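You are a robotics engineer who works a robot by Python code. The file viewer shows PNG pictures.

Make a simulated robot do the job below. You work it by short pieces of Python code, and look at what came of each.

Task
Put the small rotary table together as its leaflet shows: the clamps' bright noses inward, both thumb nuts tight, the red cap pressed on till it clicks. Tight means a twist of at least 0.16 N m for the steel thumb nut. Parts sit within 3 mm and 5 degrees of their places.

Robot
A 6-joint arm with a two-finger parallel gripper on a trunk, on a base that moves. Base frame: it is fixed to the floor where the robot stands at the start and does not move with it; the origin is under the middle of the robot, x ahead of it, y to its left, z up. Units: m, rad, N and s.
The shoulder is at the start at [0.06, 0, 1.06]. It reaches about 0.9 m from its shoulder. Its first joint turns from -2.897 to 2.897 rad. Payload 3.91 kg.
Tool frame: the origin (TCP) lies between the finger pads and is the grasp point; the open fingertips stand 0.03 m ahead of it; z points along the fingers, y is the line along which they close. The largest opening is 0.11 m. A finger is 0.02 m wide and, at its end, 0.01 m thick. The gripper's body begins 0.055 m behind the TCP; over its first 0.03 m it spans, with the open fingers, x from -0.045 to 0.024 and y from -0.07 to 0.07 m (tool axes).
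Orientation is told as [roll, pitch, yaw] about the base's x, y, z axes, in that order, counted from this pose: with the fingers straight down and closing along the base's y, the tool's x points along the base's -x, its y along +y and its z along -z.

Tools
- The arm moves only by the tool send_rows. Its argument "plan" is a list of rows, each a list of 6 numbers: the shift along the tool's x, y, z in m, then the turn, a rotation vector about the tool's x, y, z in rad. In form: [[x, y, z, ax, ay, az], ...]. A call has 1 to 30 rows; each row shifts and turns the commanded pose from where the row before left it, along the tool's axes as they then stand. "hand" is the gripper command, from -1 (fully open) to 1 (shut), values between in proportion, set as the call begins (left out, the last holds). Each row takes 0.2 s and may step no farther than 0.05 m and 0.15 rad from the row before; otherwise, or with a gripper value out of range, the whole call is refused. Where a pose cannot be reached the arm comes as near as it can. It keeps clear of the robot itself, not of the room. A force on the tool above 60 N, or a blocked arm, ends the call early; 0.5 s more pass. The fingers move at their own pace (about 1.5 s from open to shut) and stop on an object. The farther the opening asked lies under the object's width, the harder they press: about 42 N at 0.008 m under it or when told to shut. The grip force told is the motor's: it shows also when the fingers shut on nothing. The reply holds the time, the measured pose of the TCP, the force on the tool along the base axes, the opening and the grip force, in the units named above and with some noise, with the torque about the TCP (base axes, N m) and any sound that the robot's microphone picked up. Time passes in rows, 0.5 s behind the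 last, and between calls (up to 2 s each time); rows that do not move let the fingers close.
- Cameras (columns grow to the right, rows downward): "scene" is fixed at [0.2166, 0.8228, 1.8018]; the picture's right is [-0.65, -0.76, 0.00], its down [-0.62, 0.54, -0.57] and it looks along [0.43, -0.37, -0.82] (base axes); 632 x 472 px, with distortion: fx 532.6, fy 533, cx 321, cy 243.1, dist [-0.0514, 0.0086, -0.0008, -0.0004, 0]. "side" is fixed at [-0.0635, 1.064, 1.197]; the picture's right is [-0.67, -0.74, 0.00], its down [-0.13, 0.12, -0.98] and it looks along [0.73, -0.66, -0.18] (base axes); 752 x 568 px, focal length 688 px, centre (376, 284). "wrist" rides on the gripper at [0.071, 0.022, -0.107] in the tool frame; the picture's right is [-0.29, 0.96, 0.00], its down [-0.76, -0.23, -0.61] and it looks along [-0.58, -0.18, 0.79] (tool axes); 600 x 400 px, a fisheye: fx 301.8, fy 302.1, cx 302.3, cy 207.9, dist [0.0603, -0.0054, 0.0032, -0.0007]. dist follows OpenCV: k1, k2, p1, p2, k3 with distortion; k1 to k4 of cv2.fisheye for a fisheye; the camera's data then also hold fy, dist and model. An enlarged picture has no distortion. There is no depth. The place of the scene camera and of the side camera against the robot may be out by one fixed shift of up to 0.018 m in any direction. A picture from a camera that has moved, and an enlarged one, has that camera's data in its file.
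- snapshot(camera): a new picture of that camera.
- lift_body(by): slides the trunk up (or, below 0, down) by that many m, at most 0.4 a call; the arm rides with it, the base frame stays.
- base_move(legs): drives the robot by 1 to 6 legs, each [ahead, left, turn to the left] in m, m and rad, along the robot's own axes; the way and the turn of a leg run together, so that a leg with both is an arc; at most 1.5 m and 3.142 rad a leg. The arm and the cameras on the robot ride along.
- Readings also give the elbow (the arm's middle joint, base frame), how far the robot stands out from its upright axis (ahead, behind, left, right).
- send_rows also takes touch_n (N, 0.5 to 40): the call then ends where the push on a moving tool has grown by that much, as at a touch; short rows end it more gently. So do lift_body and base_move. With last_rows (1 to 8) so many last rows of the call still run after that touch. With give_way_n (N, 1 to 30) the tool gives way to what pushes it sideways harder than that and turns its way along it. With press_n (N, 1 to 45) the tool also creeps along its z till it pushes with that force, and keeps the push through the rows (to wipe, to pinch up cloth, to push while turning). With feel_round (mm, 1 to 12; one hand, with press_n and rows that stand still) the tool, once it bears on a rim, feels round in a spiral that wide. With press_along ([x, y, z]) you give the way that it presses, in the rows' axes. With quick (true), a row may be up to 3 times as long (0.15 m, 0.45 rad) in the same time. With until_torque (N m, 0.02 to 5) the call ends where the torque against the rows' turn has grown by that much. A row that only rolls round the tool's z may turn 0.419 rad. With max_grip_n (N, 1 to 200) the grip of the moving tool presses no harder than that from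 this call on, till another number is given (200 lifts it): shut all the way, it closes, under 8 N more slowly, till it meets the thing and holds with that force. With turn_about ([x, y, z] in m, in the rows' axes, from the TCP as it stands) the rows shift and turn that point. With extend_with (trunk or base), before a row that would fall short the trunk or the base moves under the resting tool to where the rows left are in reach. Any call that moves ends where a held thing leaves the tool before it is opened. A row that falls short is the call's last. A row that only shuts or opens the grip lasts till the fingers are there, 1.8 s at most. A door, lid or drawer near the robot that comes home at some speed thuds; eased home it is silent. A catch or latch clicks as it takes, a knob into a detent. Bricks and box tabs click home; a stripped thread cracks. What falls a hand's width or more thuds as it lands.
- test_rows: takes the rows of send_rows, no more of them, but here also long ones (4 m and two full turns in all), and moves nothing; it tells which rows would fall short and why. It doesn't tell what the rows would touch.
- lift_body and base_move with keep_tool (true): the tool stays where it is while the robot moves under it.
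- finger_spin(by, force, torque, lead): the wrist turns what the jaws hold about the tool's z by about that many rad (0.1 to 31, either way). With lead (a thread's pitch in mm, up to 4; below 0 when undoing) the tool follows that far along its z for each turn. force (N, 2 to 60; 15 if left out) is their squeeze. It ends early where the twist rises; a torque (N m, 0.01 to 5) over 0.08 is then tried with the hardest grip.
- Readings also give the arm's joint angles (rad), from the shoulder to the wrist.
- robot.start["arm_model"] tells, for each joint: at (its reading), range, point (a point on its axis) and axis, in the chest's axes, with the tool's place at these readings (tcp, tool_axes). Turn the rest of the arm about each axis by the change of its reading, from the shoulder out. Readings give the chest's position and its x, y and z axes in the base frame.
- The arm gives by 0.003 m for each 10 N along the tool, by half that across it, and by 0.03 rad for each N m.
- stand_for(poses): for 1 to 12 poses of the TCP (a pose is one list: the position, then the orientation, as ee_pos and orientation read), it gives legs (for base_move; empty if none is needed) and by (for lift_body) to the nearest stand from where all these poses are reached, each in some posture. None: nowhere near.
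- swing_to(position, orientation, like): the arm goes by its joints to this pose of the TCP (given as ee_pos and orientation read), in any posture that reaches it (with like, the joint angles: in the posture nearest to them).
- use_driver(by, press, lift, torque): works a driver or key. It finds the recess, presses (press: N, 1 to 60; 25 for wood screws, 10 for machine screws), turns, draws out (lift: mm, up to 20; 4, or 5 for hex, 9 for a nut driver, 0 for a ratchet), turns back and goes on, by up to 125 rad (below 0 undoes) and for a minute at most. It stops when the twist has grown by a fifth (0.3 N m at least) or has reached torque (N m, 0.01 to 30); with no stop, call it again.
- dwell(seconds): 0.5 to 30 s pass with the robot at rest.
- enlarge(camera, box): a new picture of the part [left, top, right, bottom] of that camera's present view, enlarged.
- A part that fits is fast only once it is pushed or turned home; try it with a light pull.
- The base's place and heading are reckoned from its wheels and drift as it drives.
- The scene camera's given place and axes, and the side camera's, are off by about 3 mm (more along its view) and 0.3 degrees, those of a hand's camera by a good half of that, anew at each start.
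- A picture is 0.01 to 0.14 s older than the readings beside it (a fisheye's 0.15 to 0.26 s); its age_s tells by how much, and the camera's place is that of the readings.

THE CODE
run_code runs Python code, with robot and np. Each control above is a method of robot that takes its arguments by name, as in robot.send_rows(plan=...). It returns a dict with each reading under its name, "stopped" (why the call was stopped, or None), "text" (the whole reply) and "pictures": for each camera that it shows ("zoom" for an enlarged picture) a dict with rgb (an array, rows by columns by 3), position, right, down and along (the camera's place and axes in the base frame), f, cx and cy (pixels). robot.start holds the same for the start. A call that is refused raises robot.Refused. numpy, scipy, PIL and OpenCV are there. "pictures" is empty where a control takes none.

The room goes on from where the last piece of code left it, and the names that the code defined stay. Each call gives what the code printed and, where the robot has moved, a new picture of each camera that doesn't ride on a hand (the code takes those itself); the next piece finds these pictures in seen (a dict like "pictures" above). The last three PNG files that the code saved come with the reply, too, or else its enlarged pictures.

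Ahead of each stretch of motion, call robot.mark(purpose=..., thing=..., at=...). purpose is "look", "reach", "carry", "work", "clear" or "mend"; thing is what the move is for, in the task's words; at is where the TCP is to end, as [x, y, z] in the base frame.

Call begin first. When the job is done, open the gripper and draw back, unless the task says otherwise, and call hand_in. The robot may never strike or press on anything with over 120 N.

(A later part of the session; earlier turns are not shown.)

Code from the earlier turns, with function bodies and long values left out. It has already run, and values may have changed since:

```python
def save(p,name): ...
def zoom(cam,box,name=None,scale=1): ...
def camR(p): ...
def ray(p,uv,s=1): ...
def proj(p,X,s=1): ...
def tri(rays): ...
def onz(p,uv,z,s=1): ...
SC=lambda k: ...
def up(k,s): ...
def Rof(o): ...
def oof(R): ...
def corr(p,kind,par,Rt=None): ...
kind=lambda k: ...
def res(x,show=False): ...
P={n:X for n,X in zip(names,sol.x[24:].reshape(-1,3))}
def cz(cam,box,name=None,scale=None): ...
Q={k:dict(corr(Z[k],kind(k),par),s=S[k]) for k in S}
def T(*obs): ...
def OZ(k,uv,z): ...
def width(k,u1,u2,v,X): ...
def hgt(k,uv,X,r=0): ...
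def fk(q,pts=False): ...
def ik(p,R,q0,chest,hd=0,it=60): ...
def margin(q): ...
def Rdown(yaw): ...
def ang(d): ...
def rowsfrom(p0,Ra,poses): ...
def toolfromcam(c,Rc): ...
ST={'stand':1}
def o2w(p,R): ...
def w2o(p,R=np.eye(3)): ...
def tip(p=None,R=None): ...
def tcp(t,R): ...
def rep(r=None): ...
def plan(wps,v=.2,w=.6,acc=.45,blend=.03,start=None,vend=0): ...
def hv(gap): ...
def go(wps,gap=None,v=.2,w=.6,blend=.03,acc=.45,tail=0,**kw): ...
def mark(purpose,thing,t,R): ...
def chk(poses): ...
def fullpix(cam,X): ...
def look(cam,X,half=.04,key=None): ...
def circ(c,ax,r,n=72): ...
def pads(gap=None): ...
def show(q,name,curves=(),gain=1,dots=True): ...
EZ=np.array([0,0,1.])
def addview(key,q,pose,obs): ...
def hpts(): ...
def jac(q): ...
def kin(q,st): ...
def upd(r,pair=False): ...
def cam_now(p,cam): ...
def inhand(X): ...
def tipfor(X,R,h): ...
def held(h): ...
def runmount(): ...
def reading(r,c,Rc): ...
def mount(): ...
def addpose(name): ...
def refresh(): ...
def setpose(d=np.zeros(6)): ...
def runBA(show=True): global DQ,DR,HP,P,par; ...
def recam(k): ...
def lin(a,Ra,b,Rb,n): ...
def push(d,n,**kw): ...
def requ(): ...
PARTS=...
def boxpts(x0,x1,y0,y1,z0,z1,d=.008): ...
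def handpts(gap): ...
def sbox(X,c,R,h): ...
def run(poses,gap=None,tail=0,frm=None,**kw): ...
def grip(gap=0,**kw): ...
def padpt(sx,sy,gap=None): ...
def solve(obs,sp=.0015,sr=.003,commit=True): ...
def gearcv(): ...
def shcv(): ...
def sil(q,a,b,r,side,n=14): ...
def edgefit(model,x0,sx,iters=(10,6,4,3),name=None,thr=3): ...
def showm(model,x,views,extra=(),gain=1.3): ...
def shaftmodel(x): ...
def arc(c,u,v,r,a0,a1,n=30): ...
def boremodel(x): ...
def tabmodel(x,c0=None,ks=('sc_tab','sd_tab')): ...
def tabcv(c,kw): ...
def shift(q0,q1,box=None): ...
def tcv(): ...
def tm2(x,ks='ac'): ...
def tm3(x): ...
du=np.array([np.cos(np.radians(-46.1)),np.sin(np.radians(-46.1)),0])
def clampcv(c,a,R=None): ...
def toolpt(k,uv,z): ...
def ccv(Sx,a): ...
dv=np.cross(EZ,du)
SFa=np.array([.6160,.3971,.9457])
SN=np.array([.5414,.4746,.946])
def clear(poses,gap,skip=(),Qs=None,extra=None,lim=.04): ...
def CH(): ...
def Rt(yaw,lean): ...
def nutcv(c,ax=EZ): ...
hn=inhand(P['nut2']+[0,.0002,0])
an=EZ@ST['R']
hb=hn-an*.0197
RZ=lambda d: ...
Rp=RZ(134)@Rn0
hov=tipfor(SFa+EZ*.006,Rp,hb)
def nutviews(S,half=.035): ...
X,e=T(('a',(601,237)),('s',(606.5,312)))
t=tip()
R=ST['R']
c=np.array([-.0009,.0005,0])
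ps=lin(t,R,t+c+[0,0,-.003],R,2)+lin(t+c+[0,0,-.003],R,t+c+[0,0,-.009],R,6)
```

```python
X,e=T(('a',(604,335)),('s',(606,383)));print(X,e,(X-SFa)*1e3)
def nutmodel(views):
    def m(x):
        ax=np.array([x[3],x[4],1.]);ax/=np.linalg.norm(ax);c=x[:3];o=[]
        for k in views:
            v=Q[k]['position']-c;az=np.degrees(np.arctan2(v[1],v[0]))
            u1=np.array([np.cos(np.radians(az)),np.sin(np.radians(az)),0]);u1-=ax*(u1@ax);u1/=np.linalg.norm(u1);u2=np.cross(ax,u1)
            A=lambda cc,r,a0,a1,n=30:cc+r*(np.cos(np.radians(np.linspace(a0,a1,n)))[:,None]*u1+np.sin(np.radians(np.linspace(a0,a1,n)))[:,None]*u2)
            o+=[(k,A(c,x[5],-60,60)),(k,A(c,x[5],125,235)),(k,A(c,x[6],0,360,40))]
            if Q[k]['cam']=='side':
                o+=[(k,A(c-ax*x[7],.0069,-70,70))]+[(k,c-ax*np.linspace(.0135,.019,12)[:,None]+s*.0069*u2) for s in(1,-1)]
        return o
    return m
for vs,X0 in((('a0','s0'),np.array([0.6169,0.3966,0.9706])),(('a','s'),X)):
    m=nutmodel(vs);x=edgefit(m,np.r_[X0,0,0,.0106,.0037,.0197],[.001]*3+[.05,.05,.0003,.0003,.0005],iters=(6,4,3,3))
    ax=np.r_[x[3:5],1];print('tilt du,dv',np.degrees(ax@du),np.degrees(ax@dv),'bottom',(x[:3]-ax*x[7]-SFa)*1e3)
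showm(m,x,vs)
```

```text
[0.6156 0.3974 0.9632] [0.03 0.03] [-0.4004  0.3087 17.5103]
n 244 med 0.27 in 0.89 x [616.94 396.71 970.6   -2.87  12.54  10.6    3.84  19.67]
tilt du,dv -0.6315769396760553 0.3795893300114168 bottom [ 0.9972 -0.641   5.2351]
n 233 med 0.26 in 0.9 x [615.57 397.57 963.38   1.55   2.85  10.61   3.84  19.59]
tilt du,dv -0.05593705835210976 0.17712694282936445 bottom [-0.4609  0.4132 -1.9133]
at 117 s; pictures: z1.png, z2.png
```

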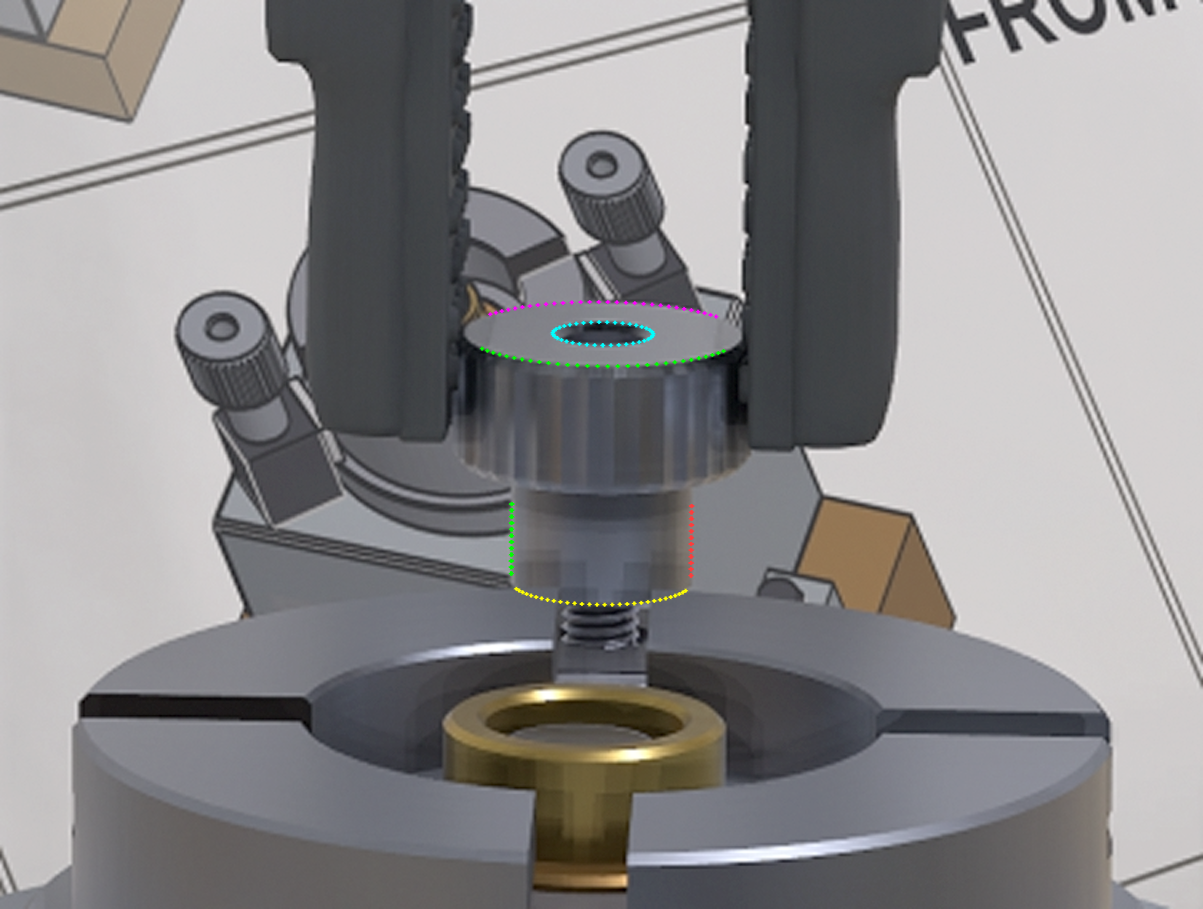

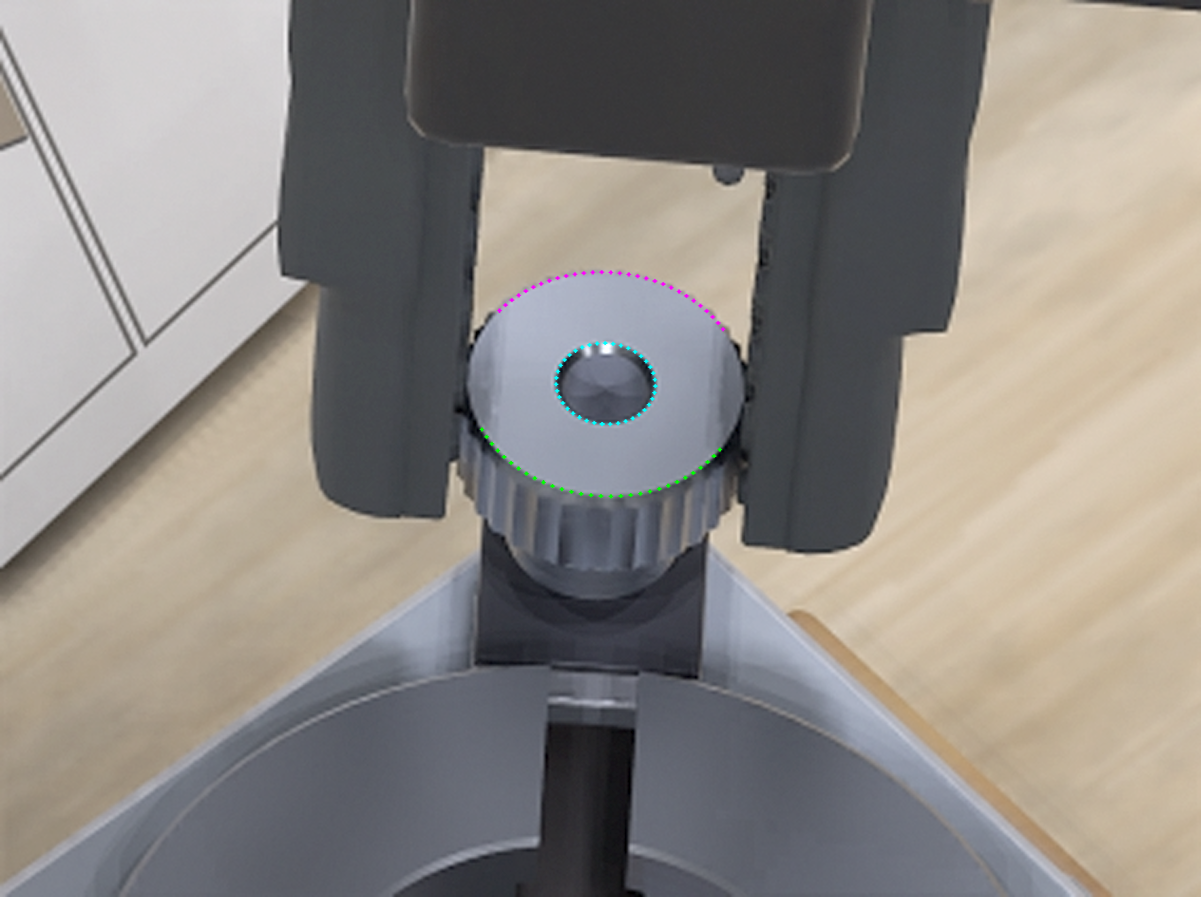

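```python
NF=x[:3].copy()
solve([('a','H',hn,(603.5,334),1),('s','H',hn,(606,383),1)])
t=tip();tt=np.array([NF[0],NF[1],t[2]-.0002]);print(tt-t)
mark('work','first thumb nut',tt-[0,0,.005],Rdown(67))
run(lin(t,ST['R'],tt,Rdown(67),8),tail=2,press_n=3,max_grip_n=12)
nutviews(SFa);print((held(hb)-SFa)*1e3)
```

```text
d mm/mrad [ 0.1  0.3  0.1  0.  -0.  -0. ] res [-0.1  0.   0.1 -0. ] sd [0.1 0.1 0.1 3.  3.  3. ]
tip [0.6153 0.3978 0.9564] rpy [ -0.22  -2.56 133.  ] loc [-0.3  0.8  0.6 -0.  -1.3 -0.5]
[ 0.0003 -0.0003 -0.0002]
miss mm [0.2 0.1 1.2] deg [-0.15  0.1   0.09]
tip [0.6157 0.3976 0.957 ] (ee [0.6159 0.397  0.9578] ) rpy [ 0.02  0.11 67.06] F [-2.9, 0.4, 1.0] M [0.04, 0.08, 0.01] gap 0.0219 grip 12.9 stop None
  >> mean force: [-3.55, 4.11, 2.57]
  >> joints allow a turn about the tool's z of: [4.538, -1.396]
[-0.8068 -0.4563 -1.4884]
at 119 s; pictures: scene, side, z1.png, z2.png, z3.png
```

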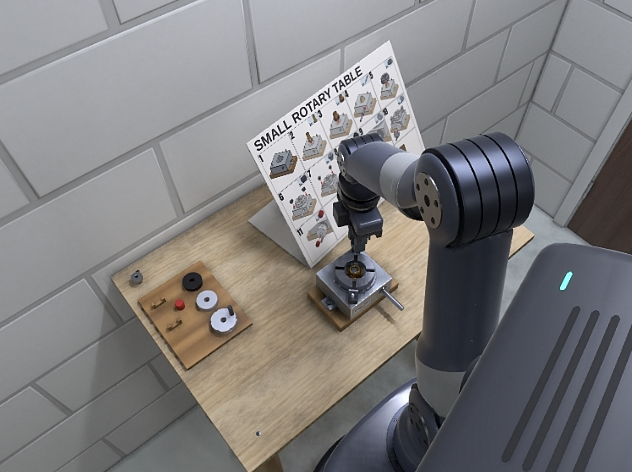

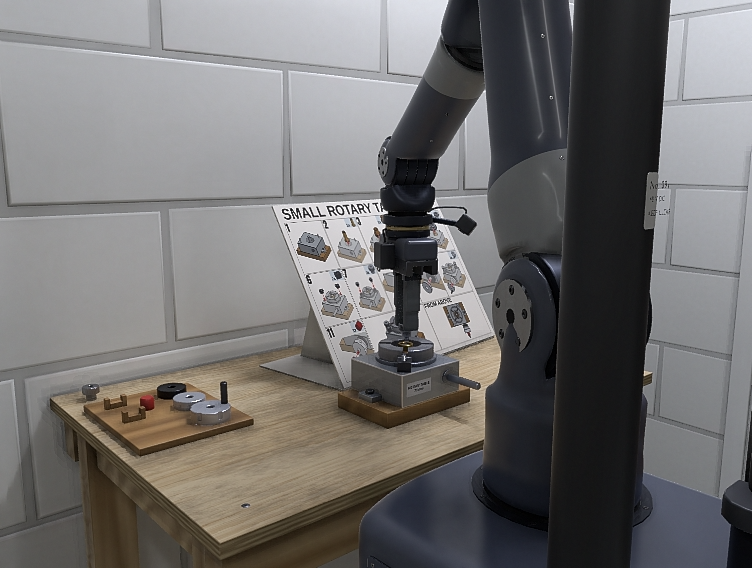

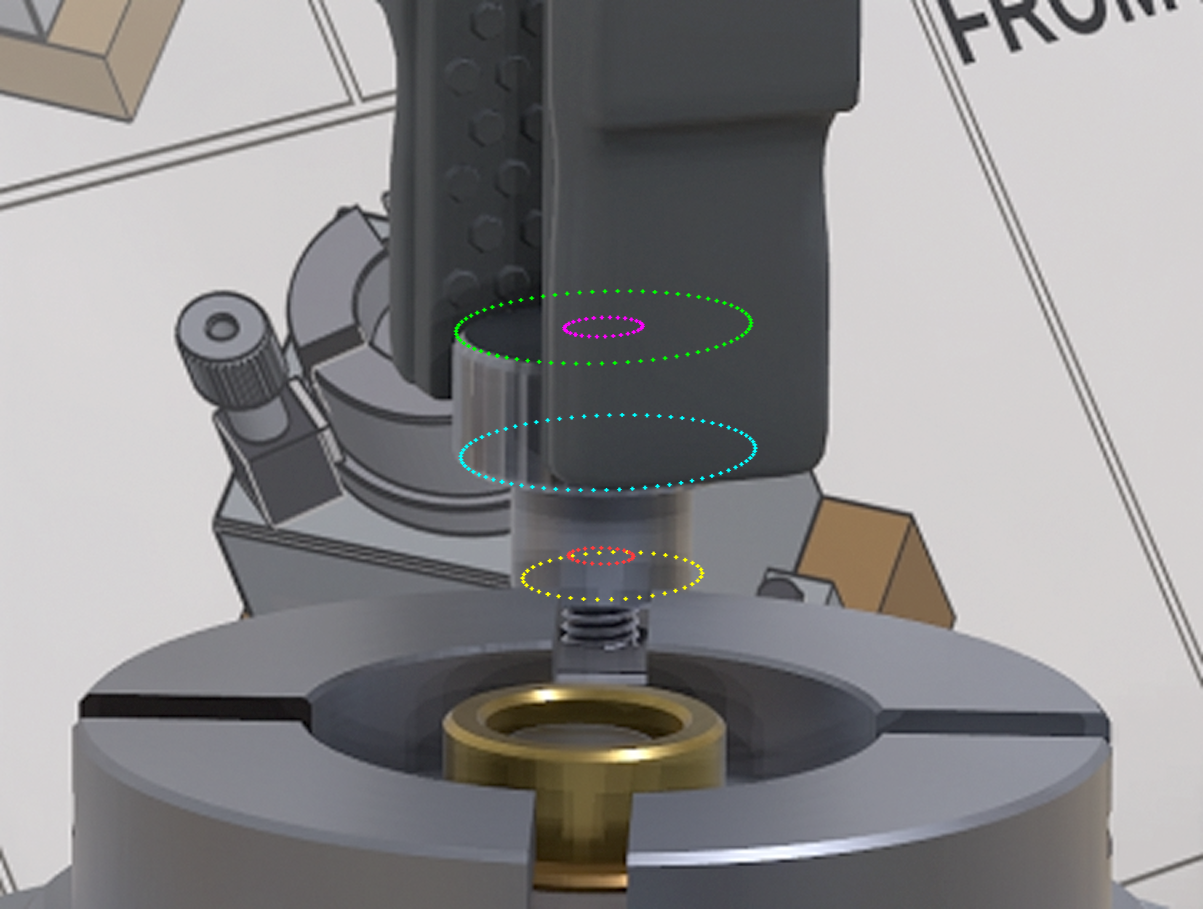

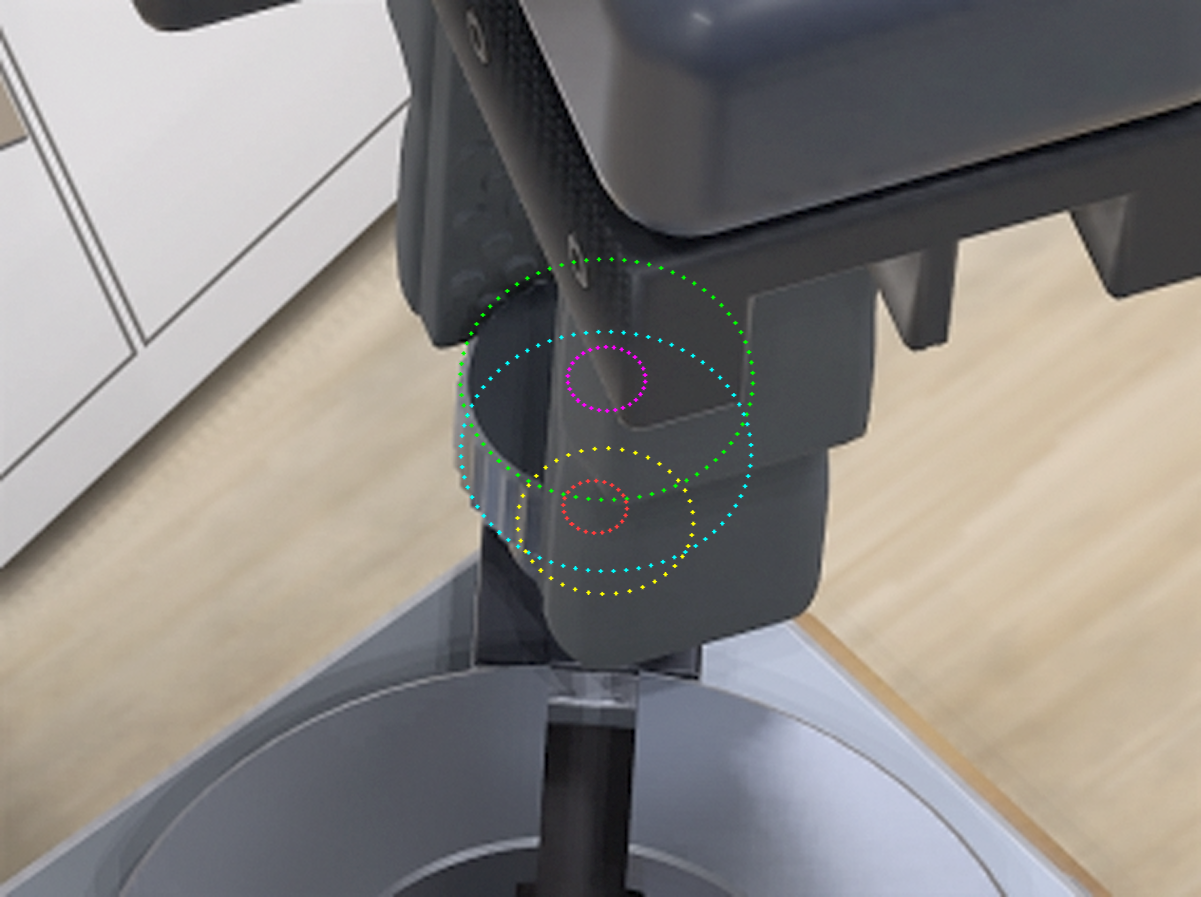

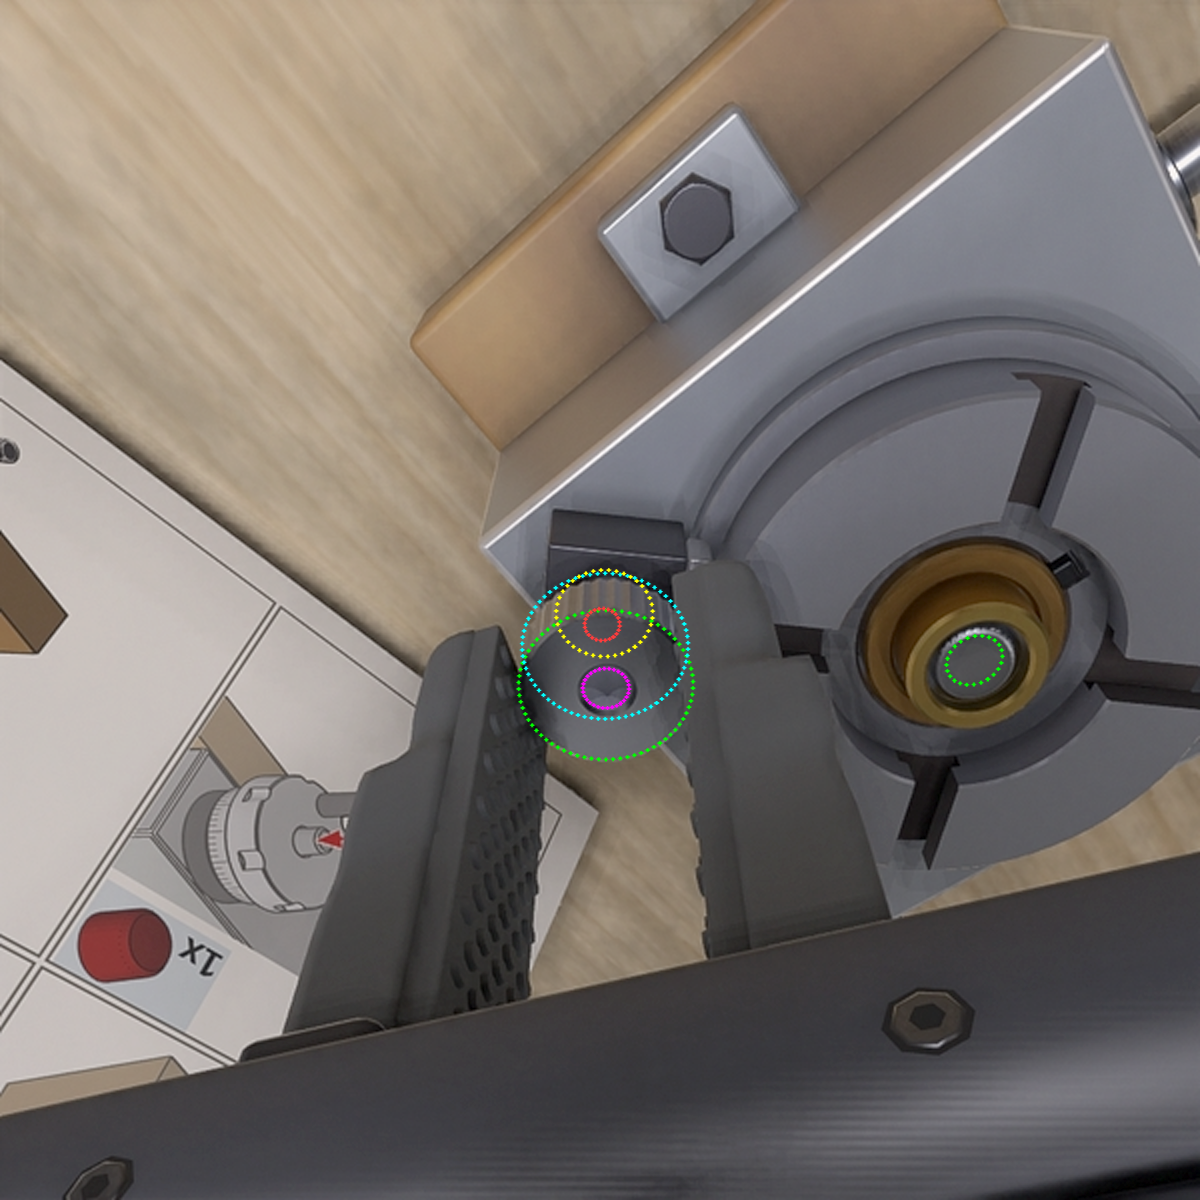

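```python
t=tip()
run(lin(t,ST['R'],t+[-.0004,.0003,0],RZ(-16)@ST['R'],2),max_grip_n=200)
r=robot.finger_spin(by=31,force=15,torque=.28,lead=1.0);upd(r);rep()
nutviews(SFa)
```

```text
miss mm [ 0.3 -0.8  0.1] deg [ 0.28  0.09 -0.04]
tip [0.6156 0.3971 0.9571] (ee [0.6157 0.3971 0.9578] ) rpy [ 0.11  0.05 51.04] F [-4.6, 3.1, 3.9] M [0.15, 0.16, 0.03] gap 0.0212 grip 39.6 stop None
  >> joints allow a turn about the tool's z of: [4.189, -1.745]
tip [0.6155 0.3969 0.9544] (ee [0.6158 0.397  0.9548] ) rpy [  -0.25    0.08 -169.5 ] F [0.3, -0.1, 0.5] M [-0.02, -0.01, 0.03] gap 0.0347 grip 0.1 stop None
  >> mean force: [-0.36, -0.2, -0.42]
  >> fingers rolled: 22.689
  >> strokes: 8
at 188 s; pictures: scene, side, z1.png, z2.png, z3.png
```

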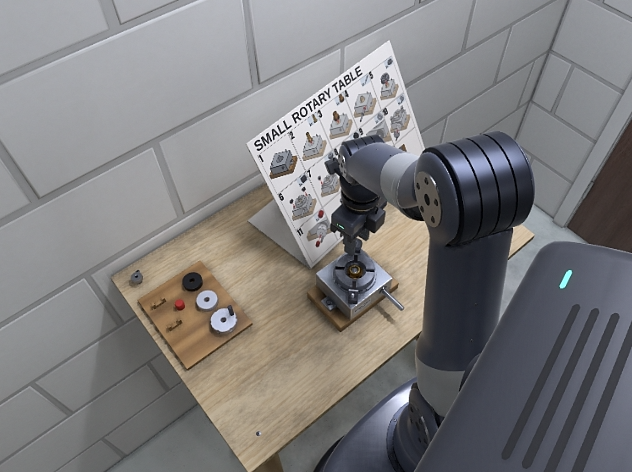

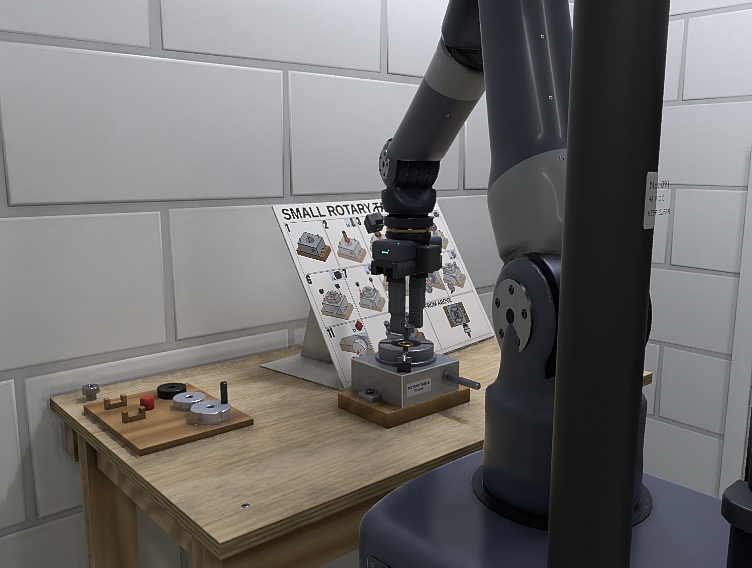

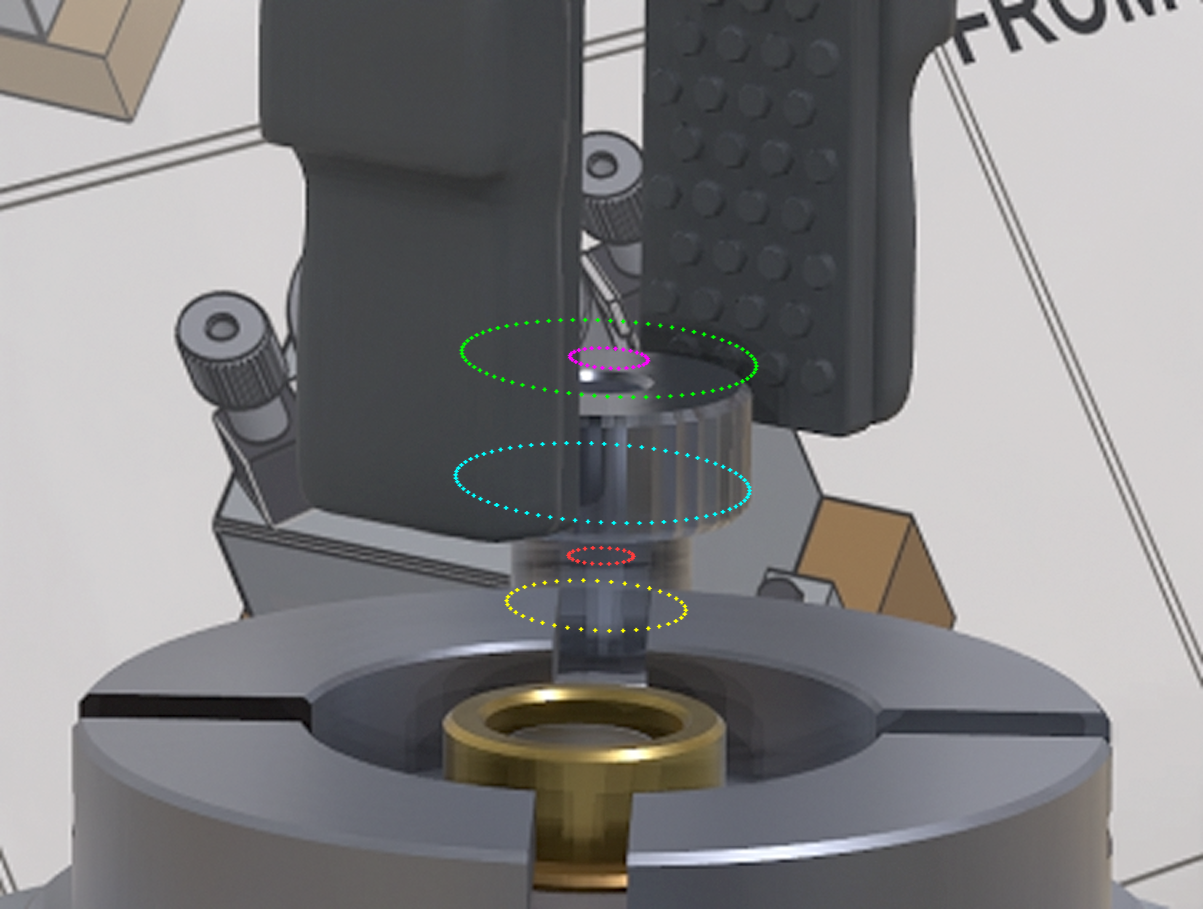

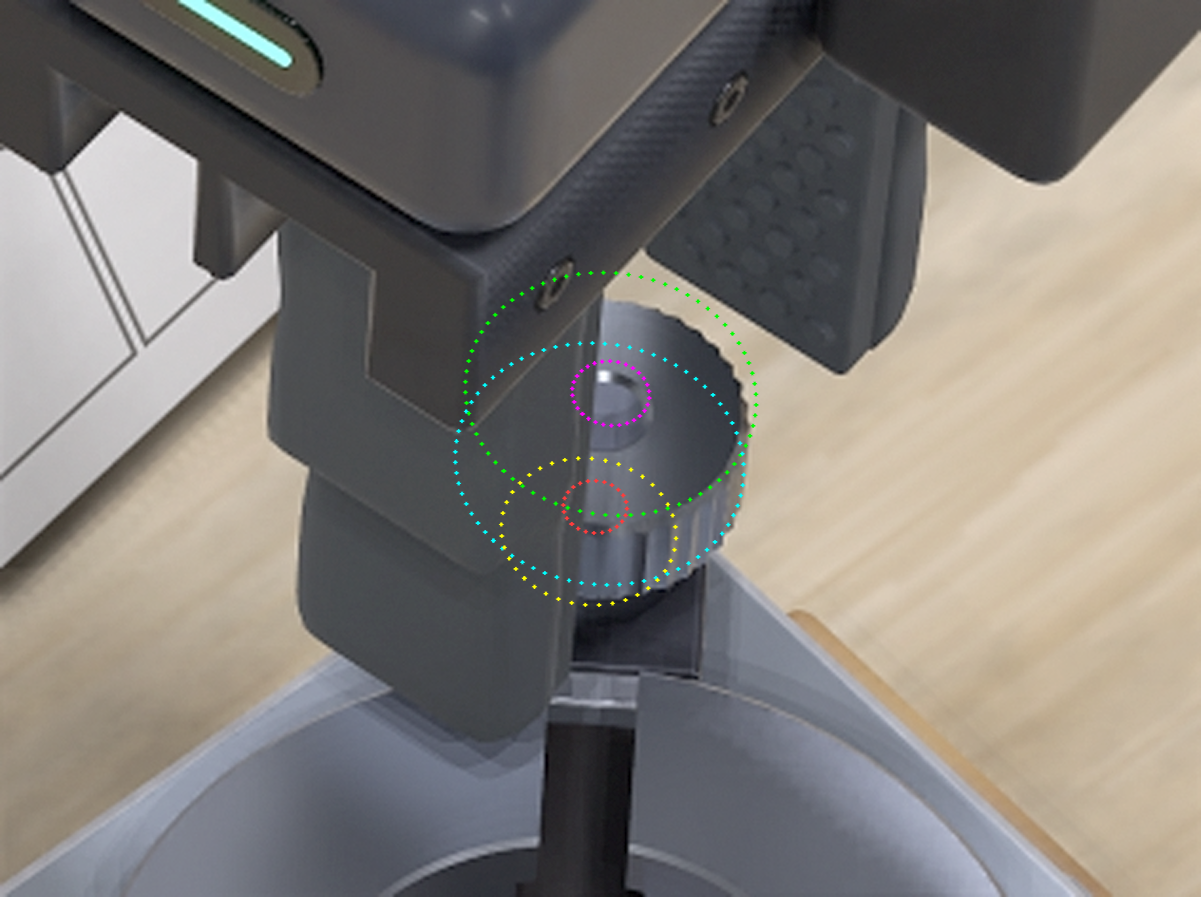

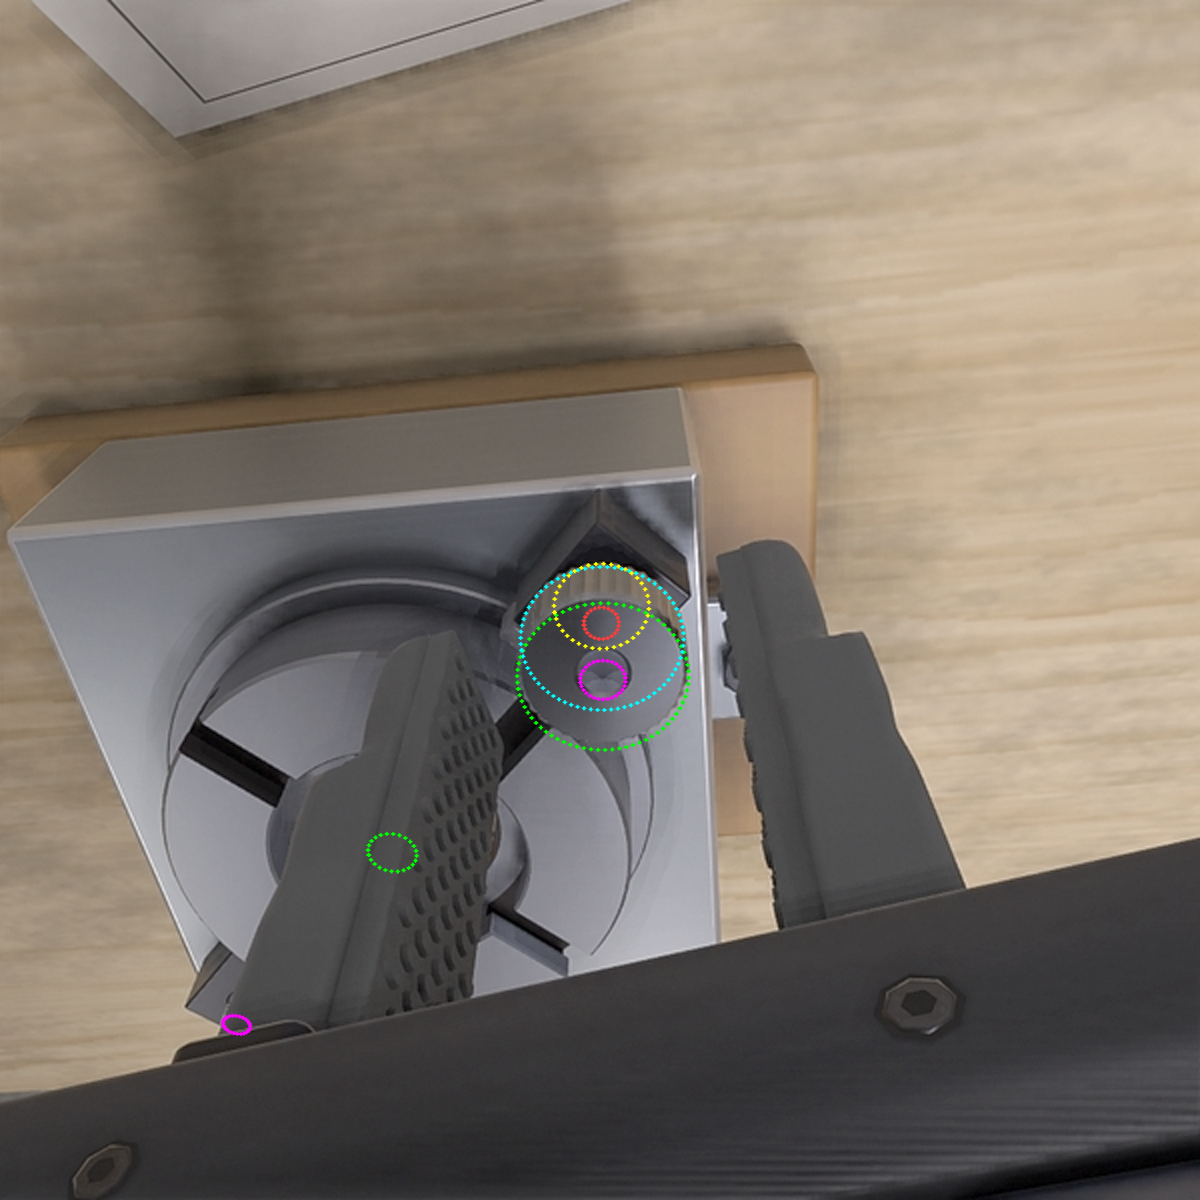

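```python
print(r['text']);print({k:v for k,v in r.items() if k not in('text','pictures')})
print(T(('a',(603.5,382)),('s',(603,411))))
```

```text
t: 188.2
ee_pos: [0.6195, 0.3965, 0.9849]
orientation: [-0.001, 0.002, -2.956]
wrist_force: [0.3, -0.1, 0.5]
mean force: [-0.36, -0.2, -0.42]
torque: [-0.02, -0.01, 0.03]
finger_gap: 0.0347
grasp_force: 0.1
joint angles: [0.389, 0.421, 0.0, 1.754, 0.005, 0.965, 2.564]
elbow: [0.3766, 0.4969, 1.4034]
trunk travel left (down, up): [-0.5, 0.09]
robot x, y, heading: [0.206, 0.5417, 0.0]
stands out: [0.515, 0.296, 0.296, 0.296]
chest position: [0.2056, 0.5418, 1.06]
chest axes: [[1.0, 0.0006, -0.0005], [-0.0006, 1.0, -0.0001], [0.0005, 0.0001, 1.0]]
fingers rolled: 22.689
strokes: 8
{'stopped': None, 't': 188.2, 'ee_pos': [0.6195, 0.3965, 0.9849], 'orientation': [-0.001, 0.002, -2.956], 'wrist_force': [0.3, -0.1, 0.5], 'mean force': [-0.36, -0.2, -0.42], 'torque': [-0.02, -0.01, 0.03], 'finger_gap': 0.0347, 'grasp_force': 0.1, 'joint angles': [0.389, 0.421, 0.0, 1.754, 0.005, 0.965, 2.564], 'elbow': [0.3766, 0.4969, 1.4034], 'trunk travel left (down, up)': [-0.5, 0.09], 'robot x, y, heading': [0.206, 0.5417, 0.0], 'stands out': [0.515, 0.296, 0.296, 0.296], 'chest position': [0.2056, 0.5418, 1.06], 'chest axes': [[1.0, 0.0006, -0.0005], [-0.0006, 1.0, -0.0001], [0.0005, 0.0001, 1.0]], 'fingers rolled': 22.689, 'strokes': 8}
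(array([0.6156, 0.3975, 0.9595]), array([0.05, 0.05]))
at 188 s; pictures: none, as the robot has not moved
```

```python
r=robot.finger_spin(by=15,force=15,torque=.28,lead=1.0);upd(r);rep()
nutviews(SFa)
```

```text
tip [0.6154 0.3974 0.9533] (ee [0.6149 0.3971 0.9539] ) rpy [ -0.32  -0.06 -86.23] F [0.1, 0.0, 0.1] M [0.01, 0.02, -0.01] gap 0.0339 grip 0.0 stop the twist at the wrist rose to the torque asked for
  >> mean force: [0.32, 0.39, -0.15]
  >> fingers rolled: 4.747
  >> strokes: 5
  >> stopped: the twist at the wrist rose to the torque asked for
at 232 s; pictures: scene, side, z1.png, z2.png, z3.png
```

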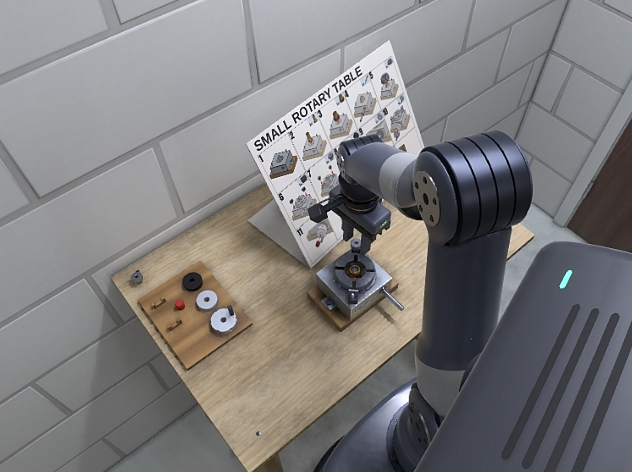

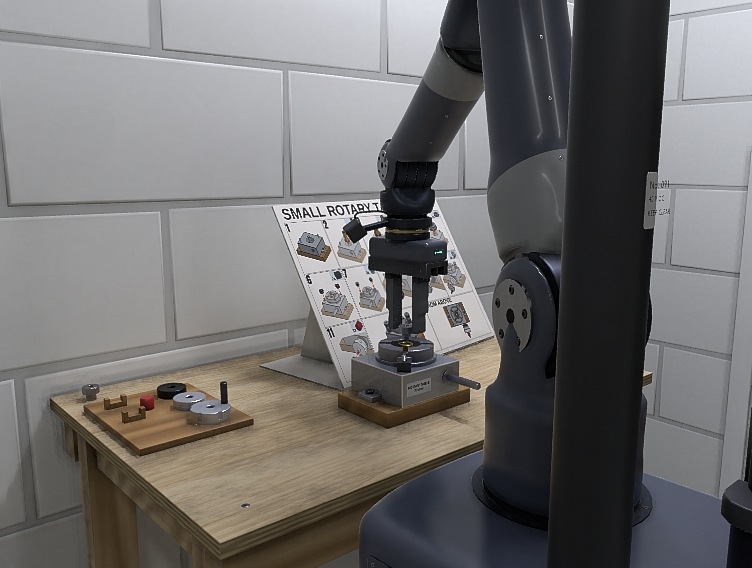

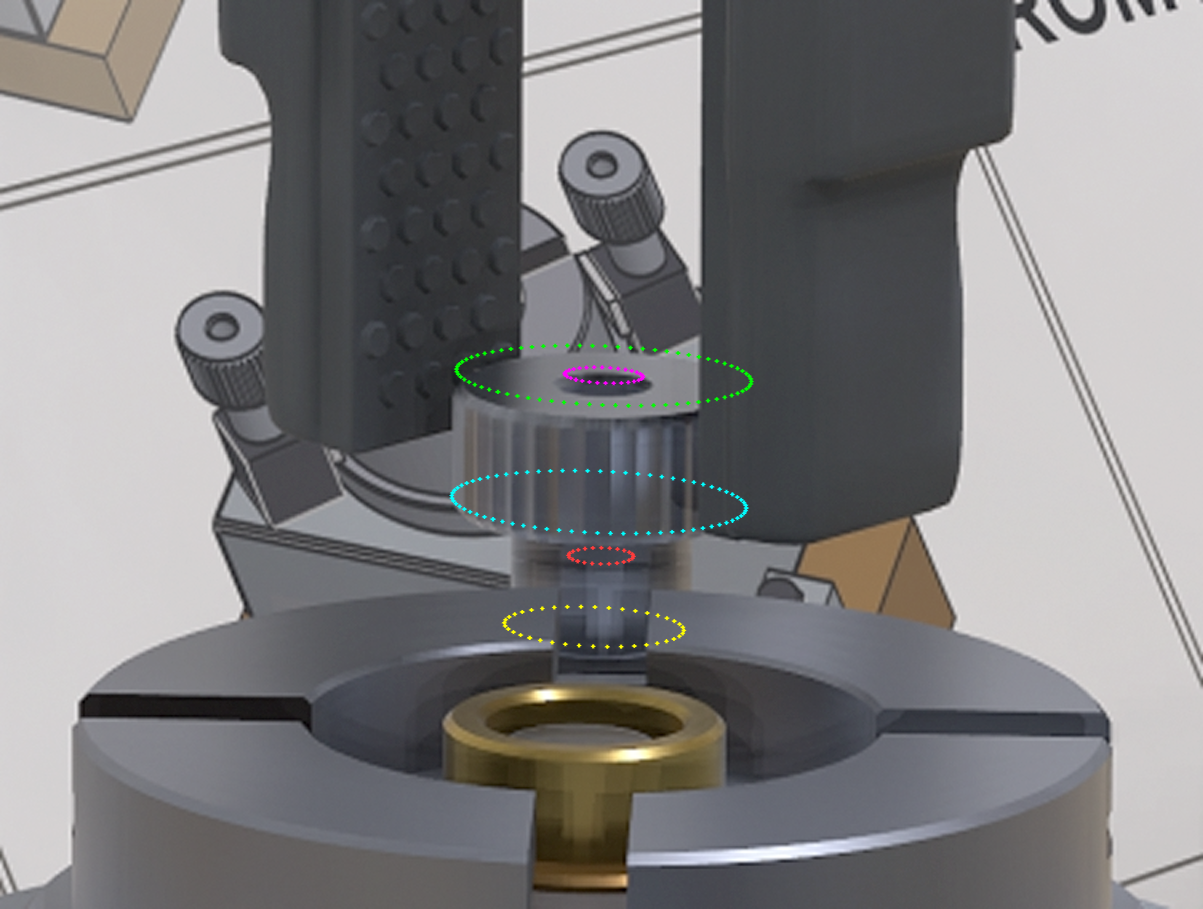

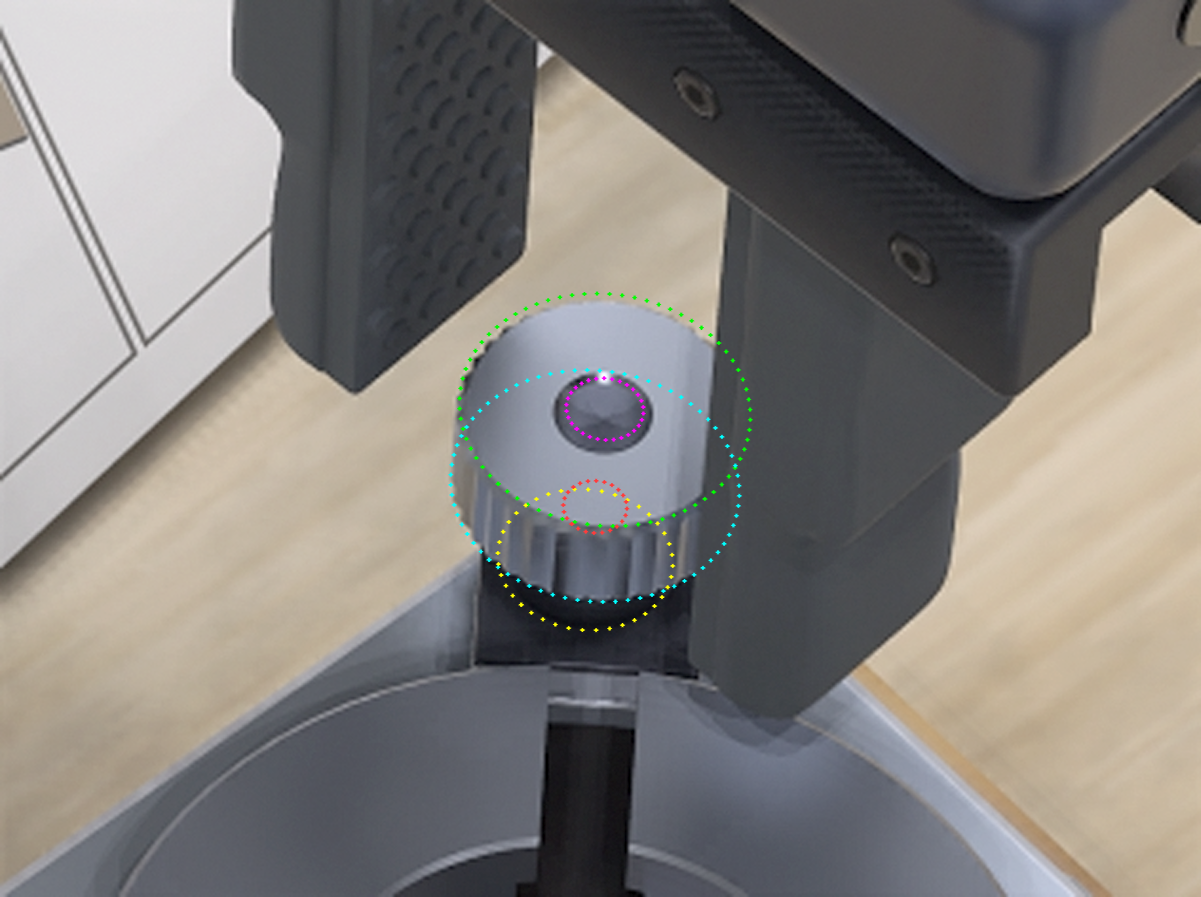

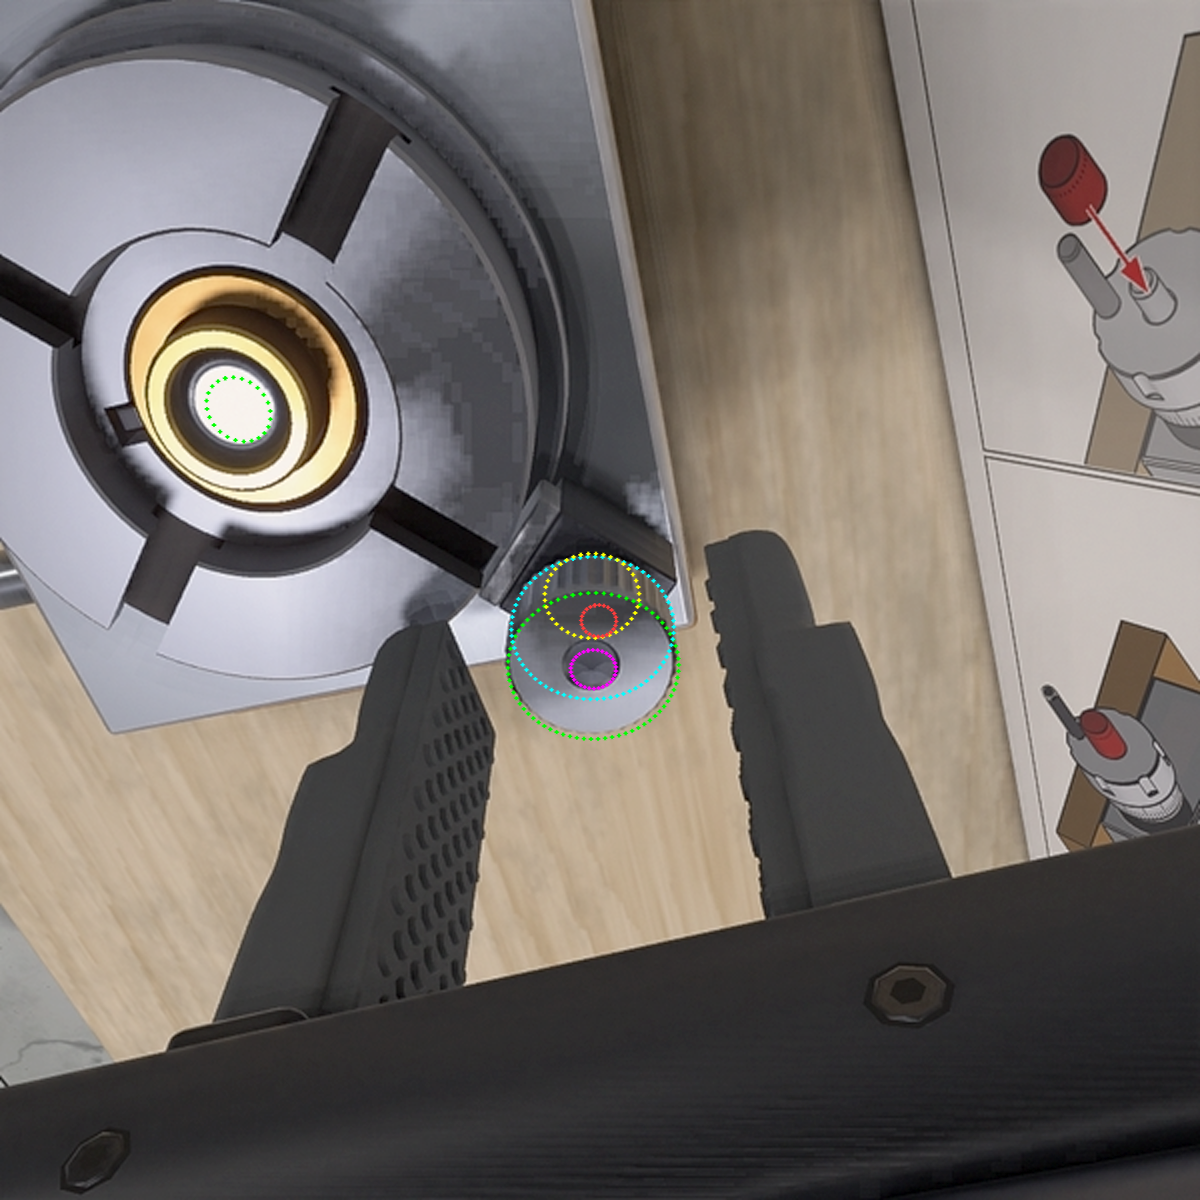

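```python
Xf,e=T(('a',(603.5,384)),('s',(603,412)));print(Xf,e)
PARTS['nutF']=(Xf.copy(),.0114);PARTS.pop('stud_f',None)
Rg=Rt(-1,3.5);tg=P['nut1']-EZ*.008+[-.0003,0,0];t0=tip();R=ST['R']
pre=tg+[-.004,0,.008]
wps=[(t0+[0,0,.025],R),(np.array([.63,.46,.995]),RZ(10)@R),(np.array([.80,.69,.965]),Rt(-5,3)),(pre+[-.012,-.003,.025],Rg),(pre,Rg)]
ps=plan(wps,v=.22,w=.65,blend=.03)
clear(ps,.04)
print(np.abs(np.array(rowsfrom(ST['p'],ST['R'],ps))).max(0))
clear([(tcp(tg,Rg),Rg)],.032,skip=('nut1',))
```

```text
[0.6156 0.3975 0.9594] [0.05 0.05]
rows 17 ik err 0.0 margin 0.63 max dq 0.16 q end [-0.34  1.17  0.    0.67 -0.02  1.25  0.36]
{'nut1': (8.5, 16), 'nutF': (8.9, 0), 'table': (15.1, 0), 'wall': (15.7, 16), 'bench': (19.0, 16), 'clampF': (24.3, 0), 'tray': (31.2, 16), 'flange': (31.3, 0), 'housing': (37.6, 0)}
[0.0382 0.0299 0.0255 0.004  0.005  0.1294]
rows 1 ik err 0.0 margin 0.61 max dq 0 q end [-0.34  1.19  0.    0.64 -0.02  1.25  0.36]
{'bench': (11.0, 0), 'wall': (11.7, 0), 'tray': (33.6, 0)}
at 232 s; pictures: none, as the robot has not moved
```

```python
mark('reach','second thumb nut',tg,Rg)
ST['loc']=np.zeros(6)
run(ps,gap=.04,tail=3)
def pickviews(X,cv,half=.04):
    b=look('wrist',X,half,'b');show(b,'z1.png',cv+pads(),gain=1.2)
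    a=look('side',X,half,'a');show(a,'z2.png',cv+pads(),gain=1.2)
    s=look('scene',X,half,'s');show(s,'z3.png',cv+pads(),gain=1.2)
pickviews(P['nut1'],nutcv(P['nut1']));print(inhand(P['nut1']))
```

```text
miss mm [ 2.2 -0.3 -0.3] deg [-0.17 -0.09 -0.24]
tip [0.8843 0.7514 0.8792] (ee [0.8833 0.7512 0.8792] ) rpy [-0.1  -3.56 -1.14] F [0.5, 0.0, 1.1] M [0.0, 0.0, 0.03] gap 0.04 grip 0.1 stop None
  >> mean force: [0.16, 0.02, -0.1]
  >> joints allow a turn about the tool's z of: [2.618, -3.316]
[-0.0021  0.0004  0.0298]
at 236 s; pictures: scene, side, z1.png, z2.png, z3.png
```

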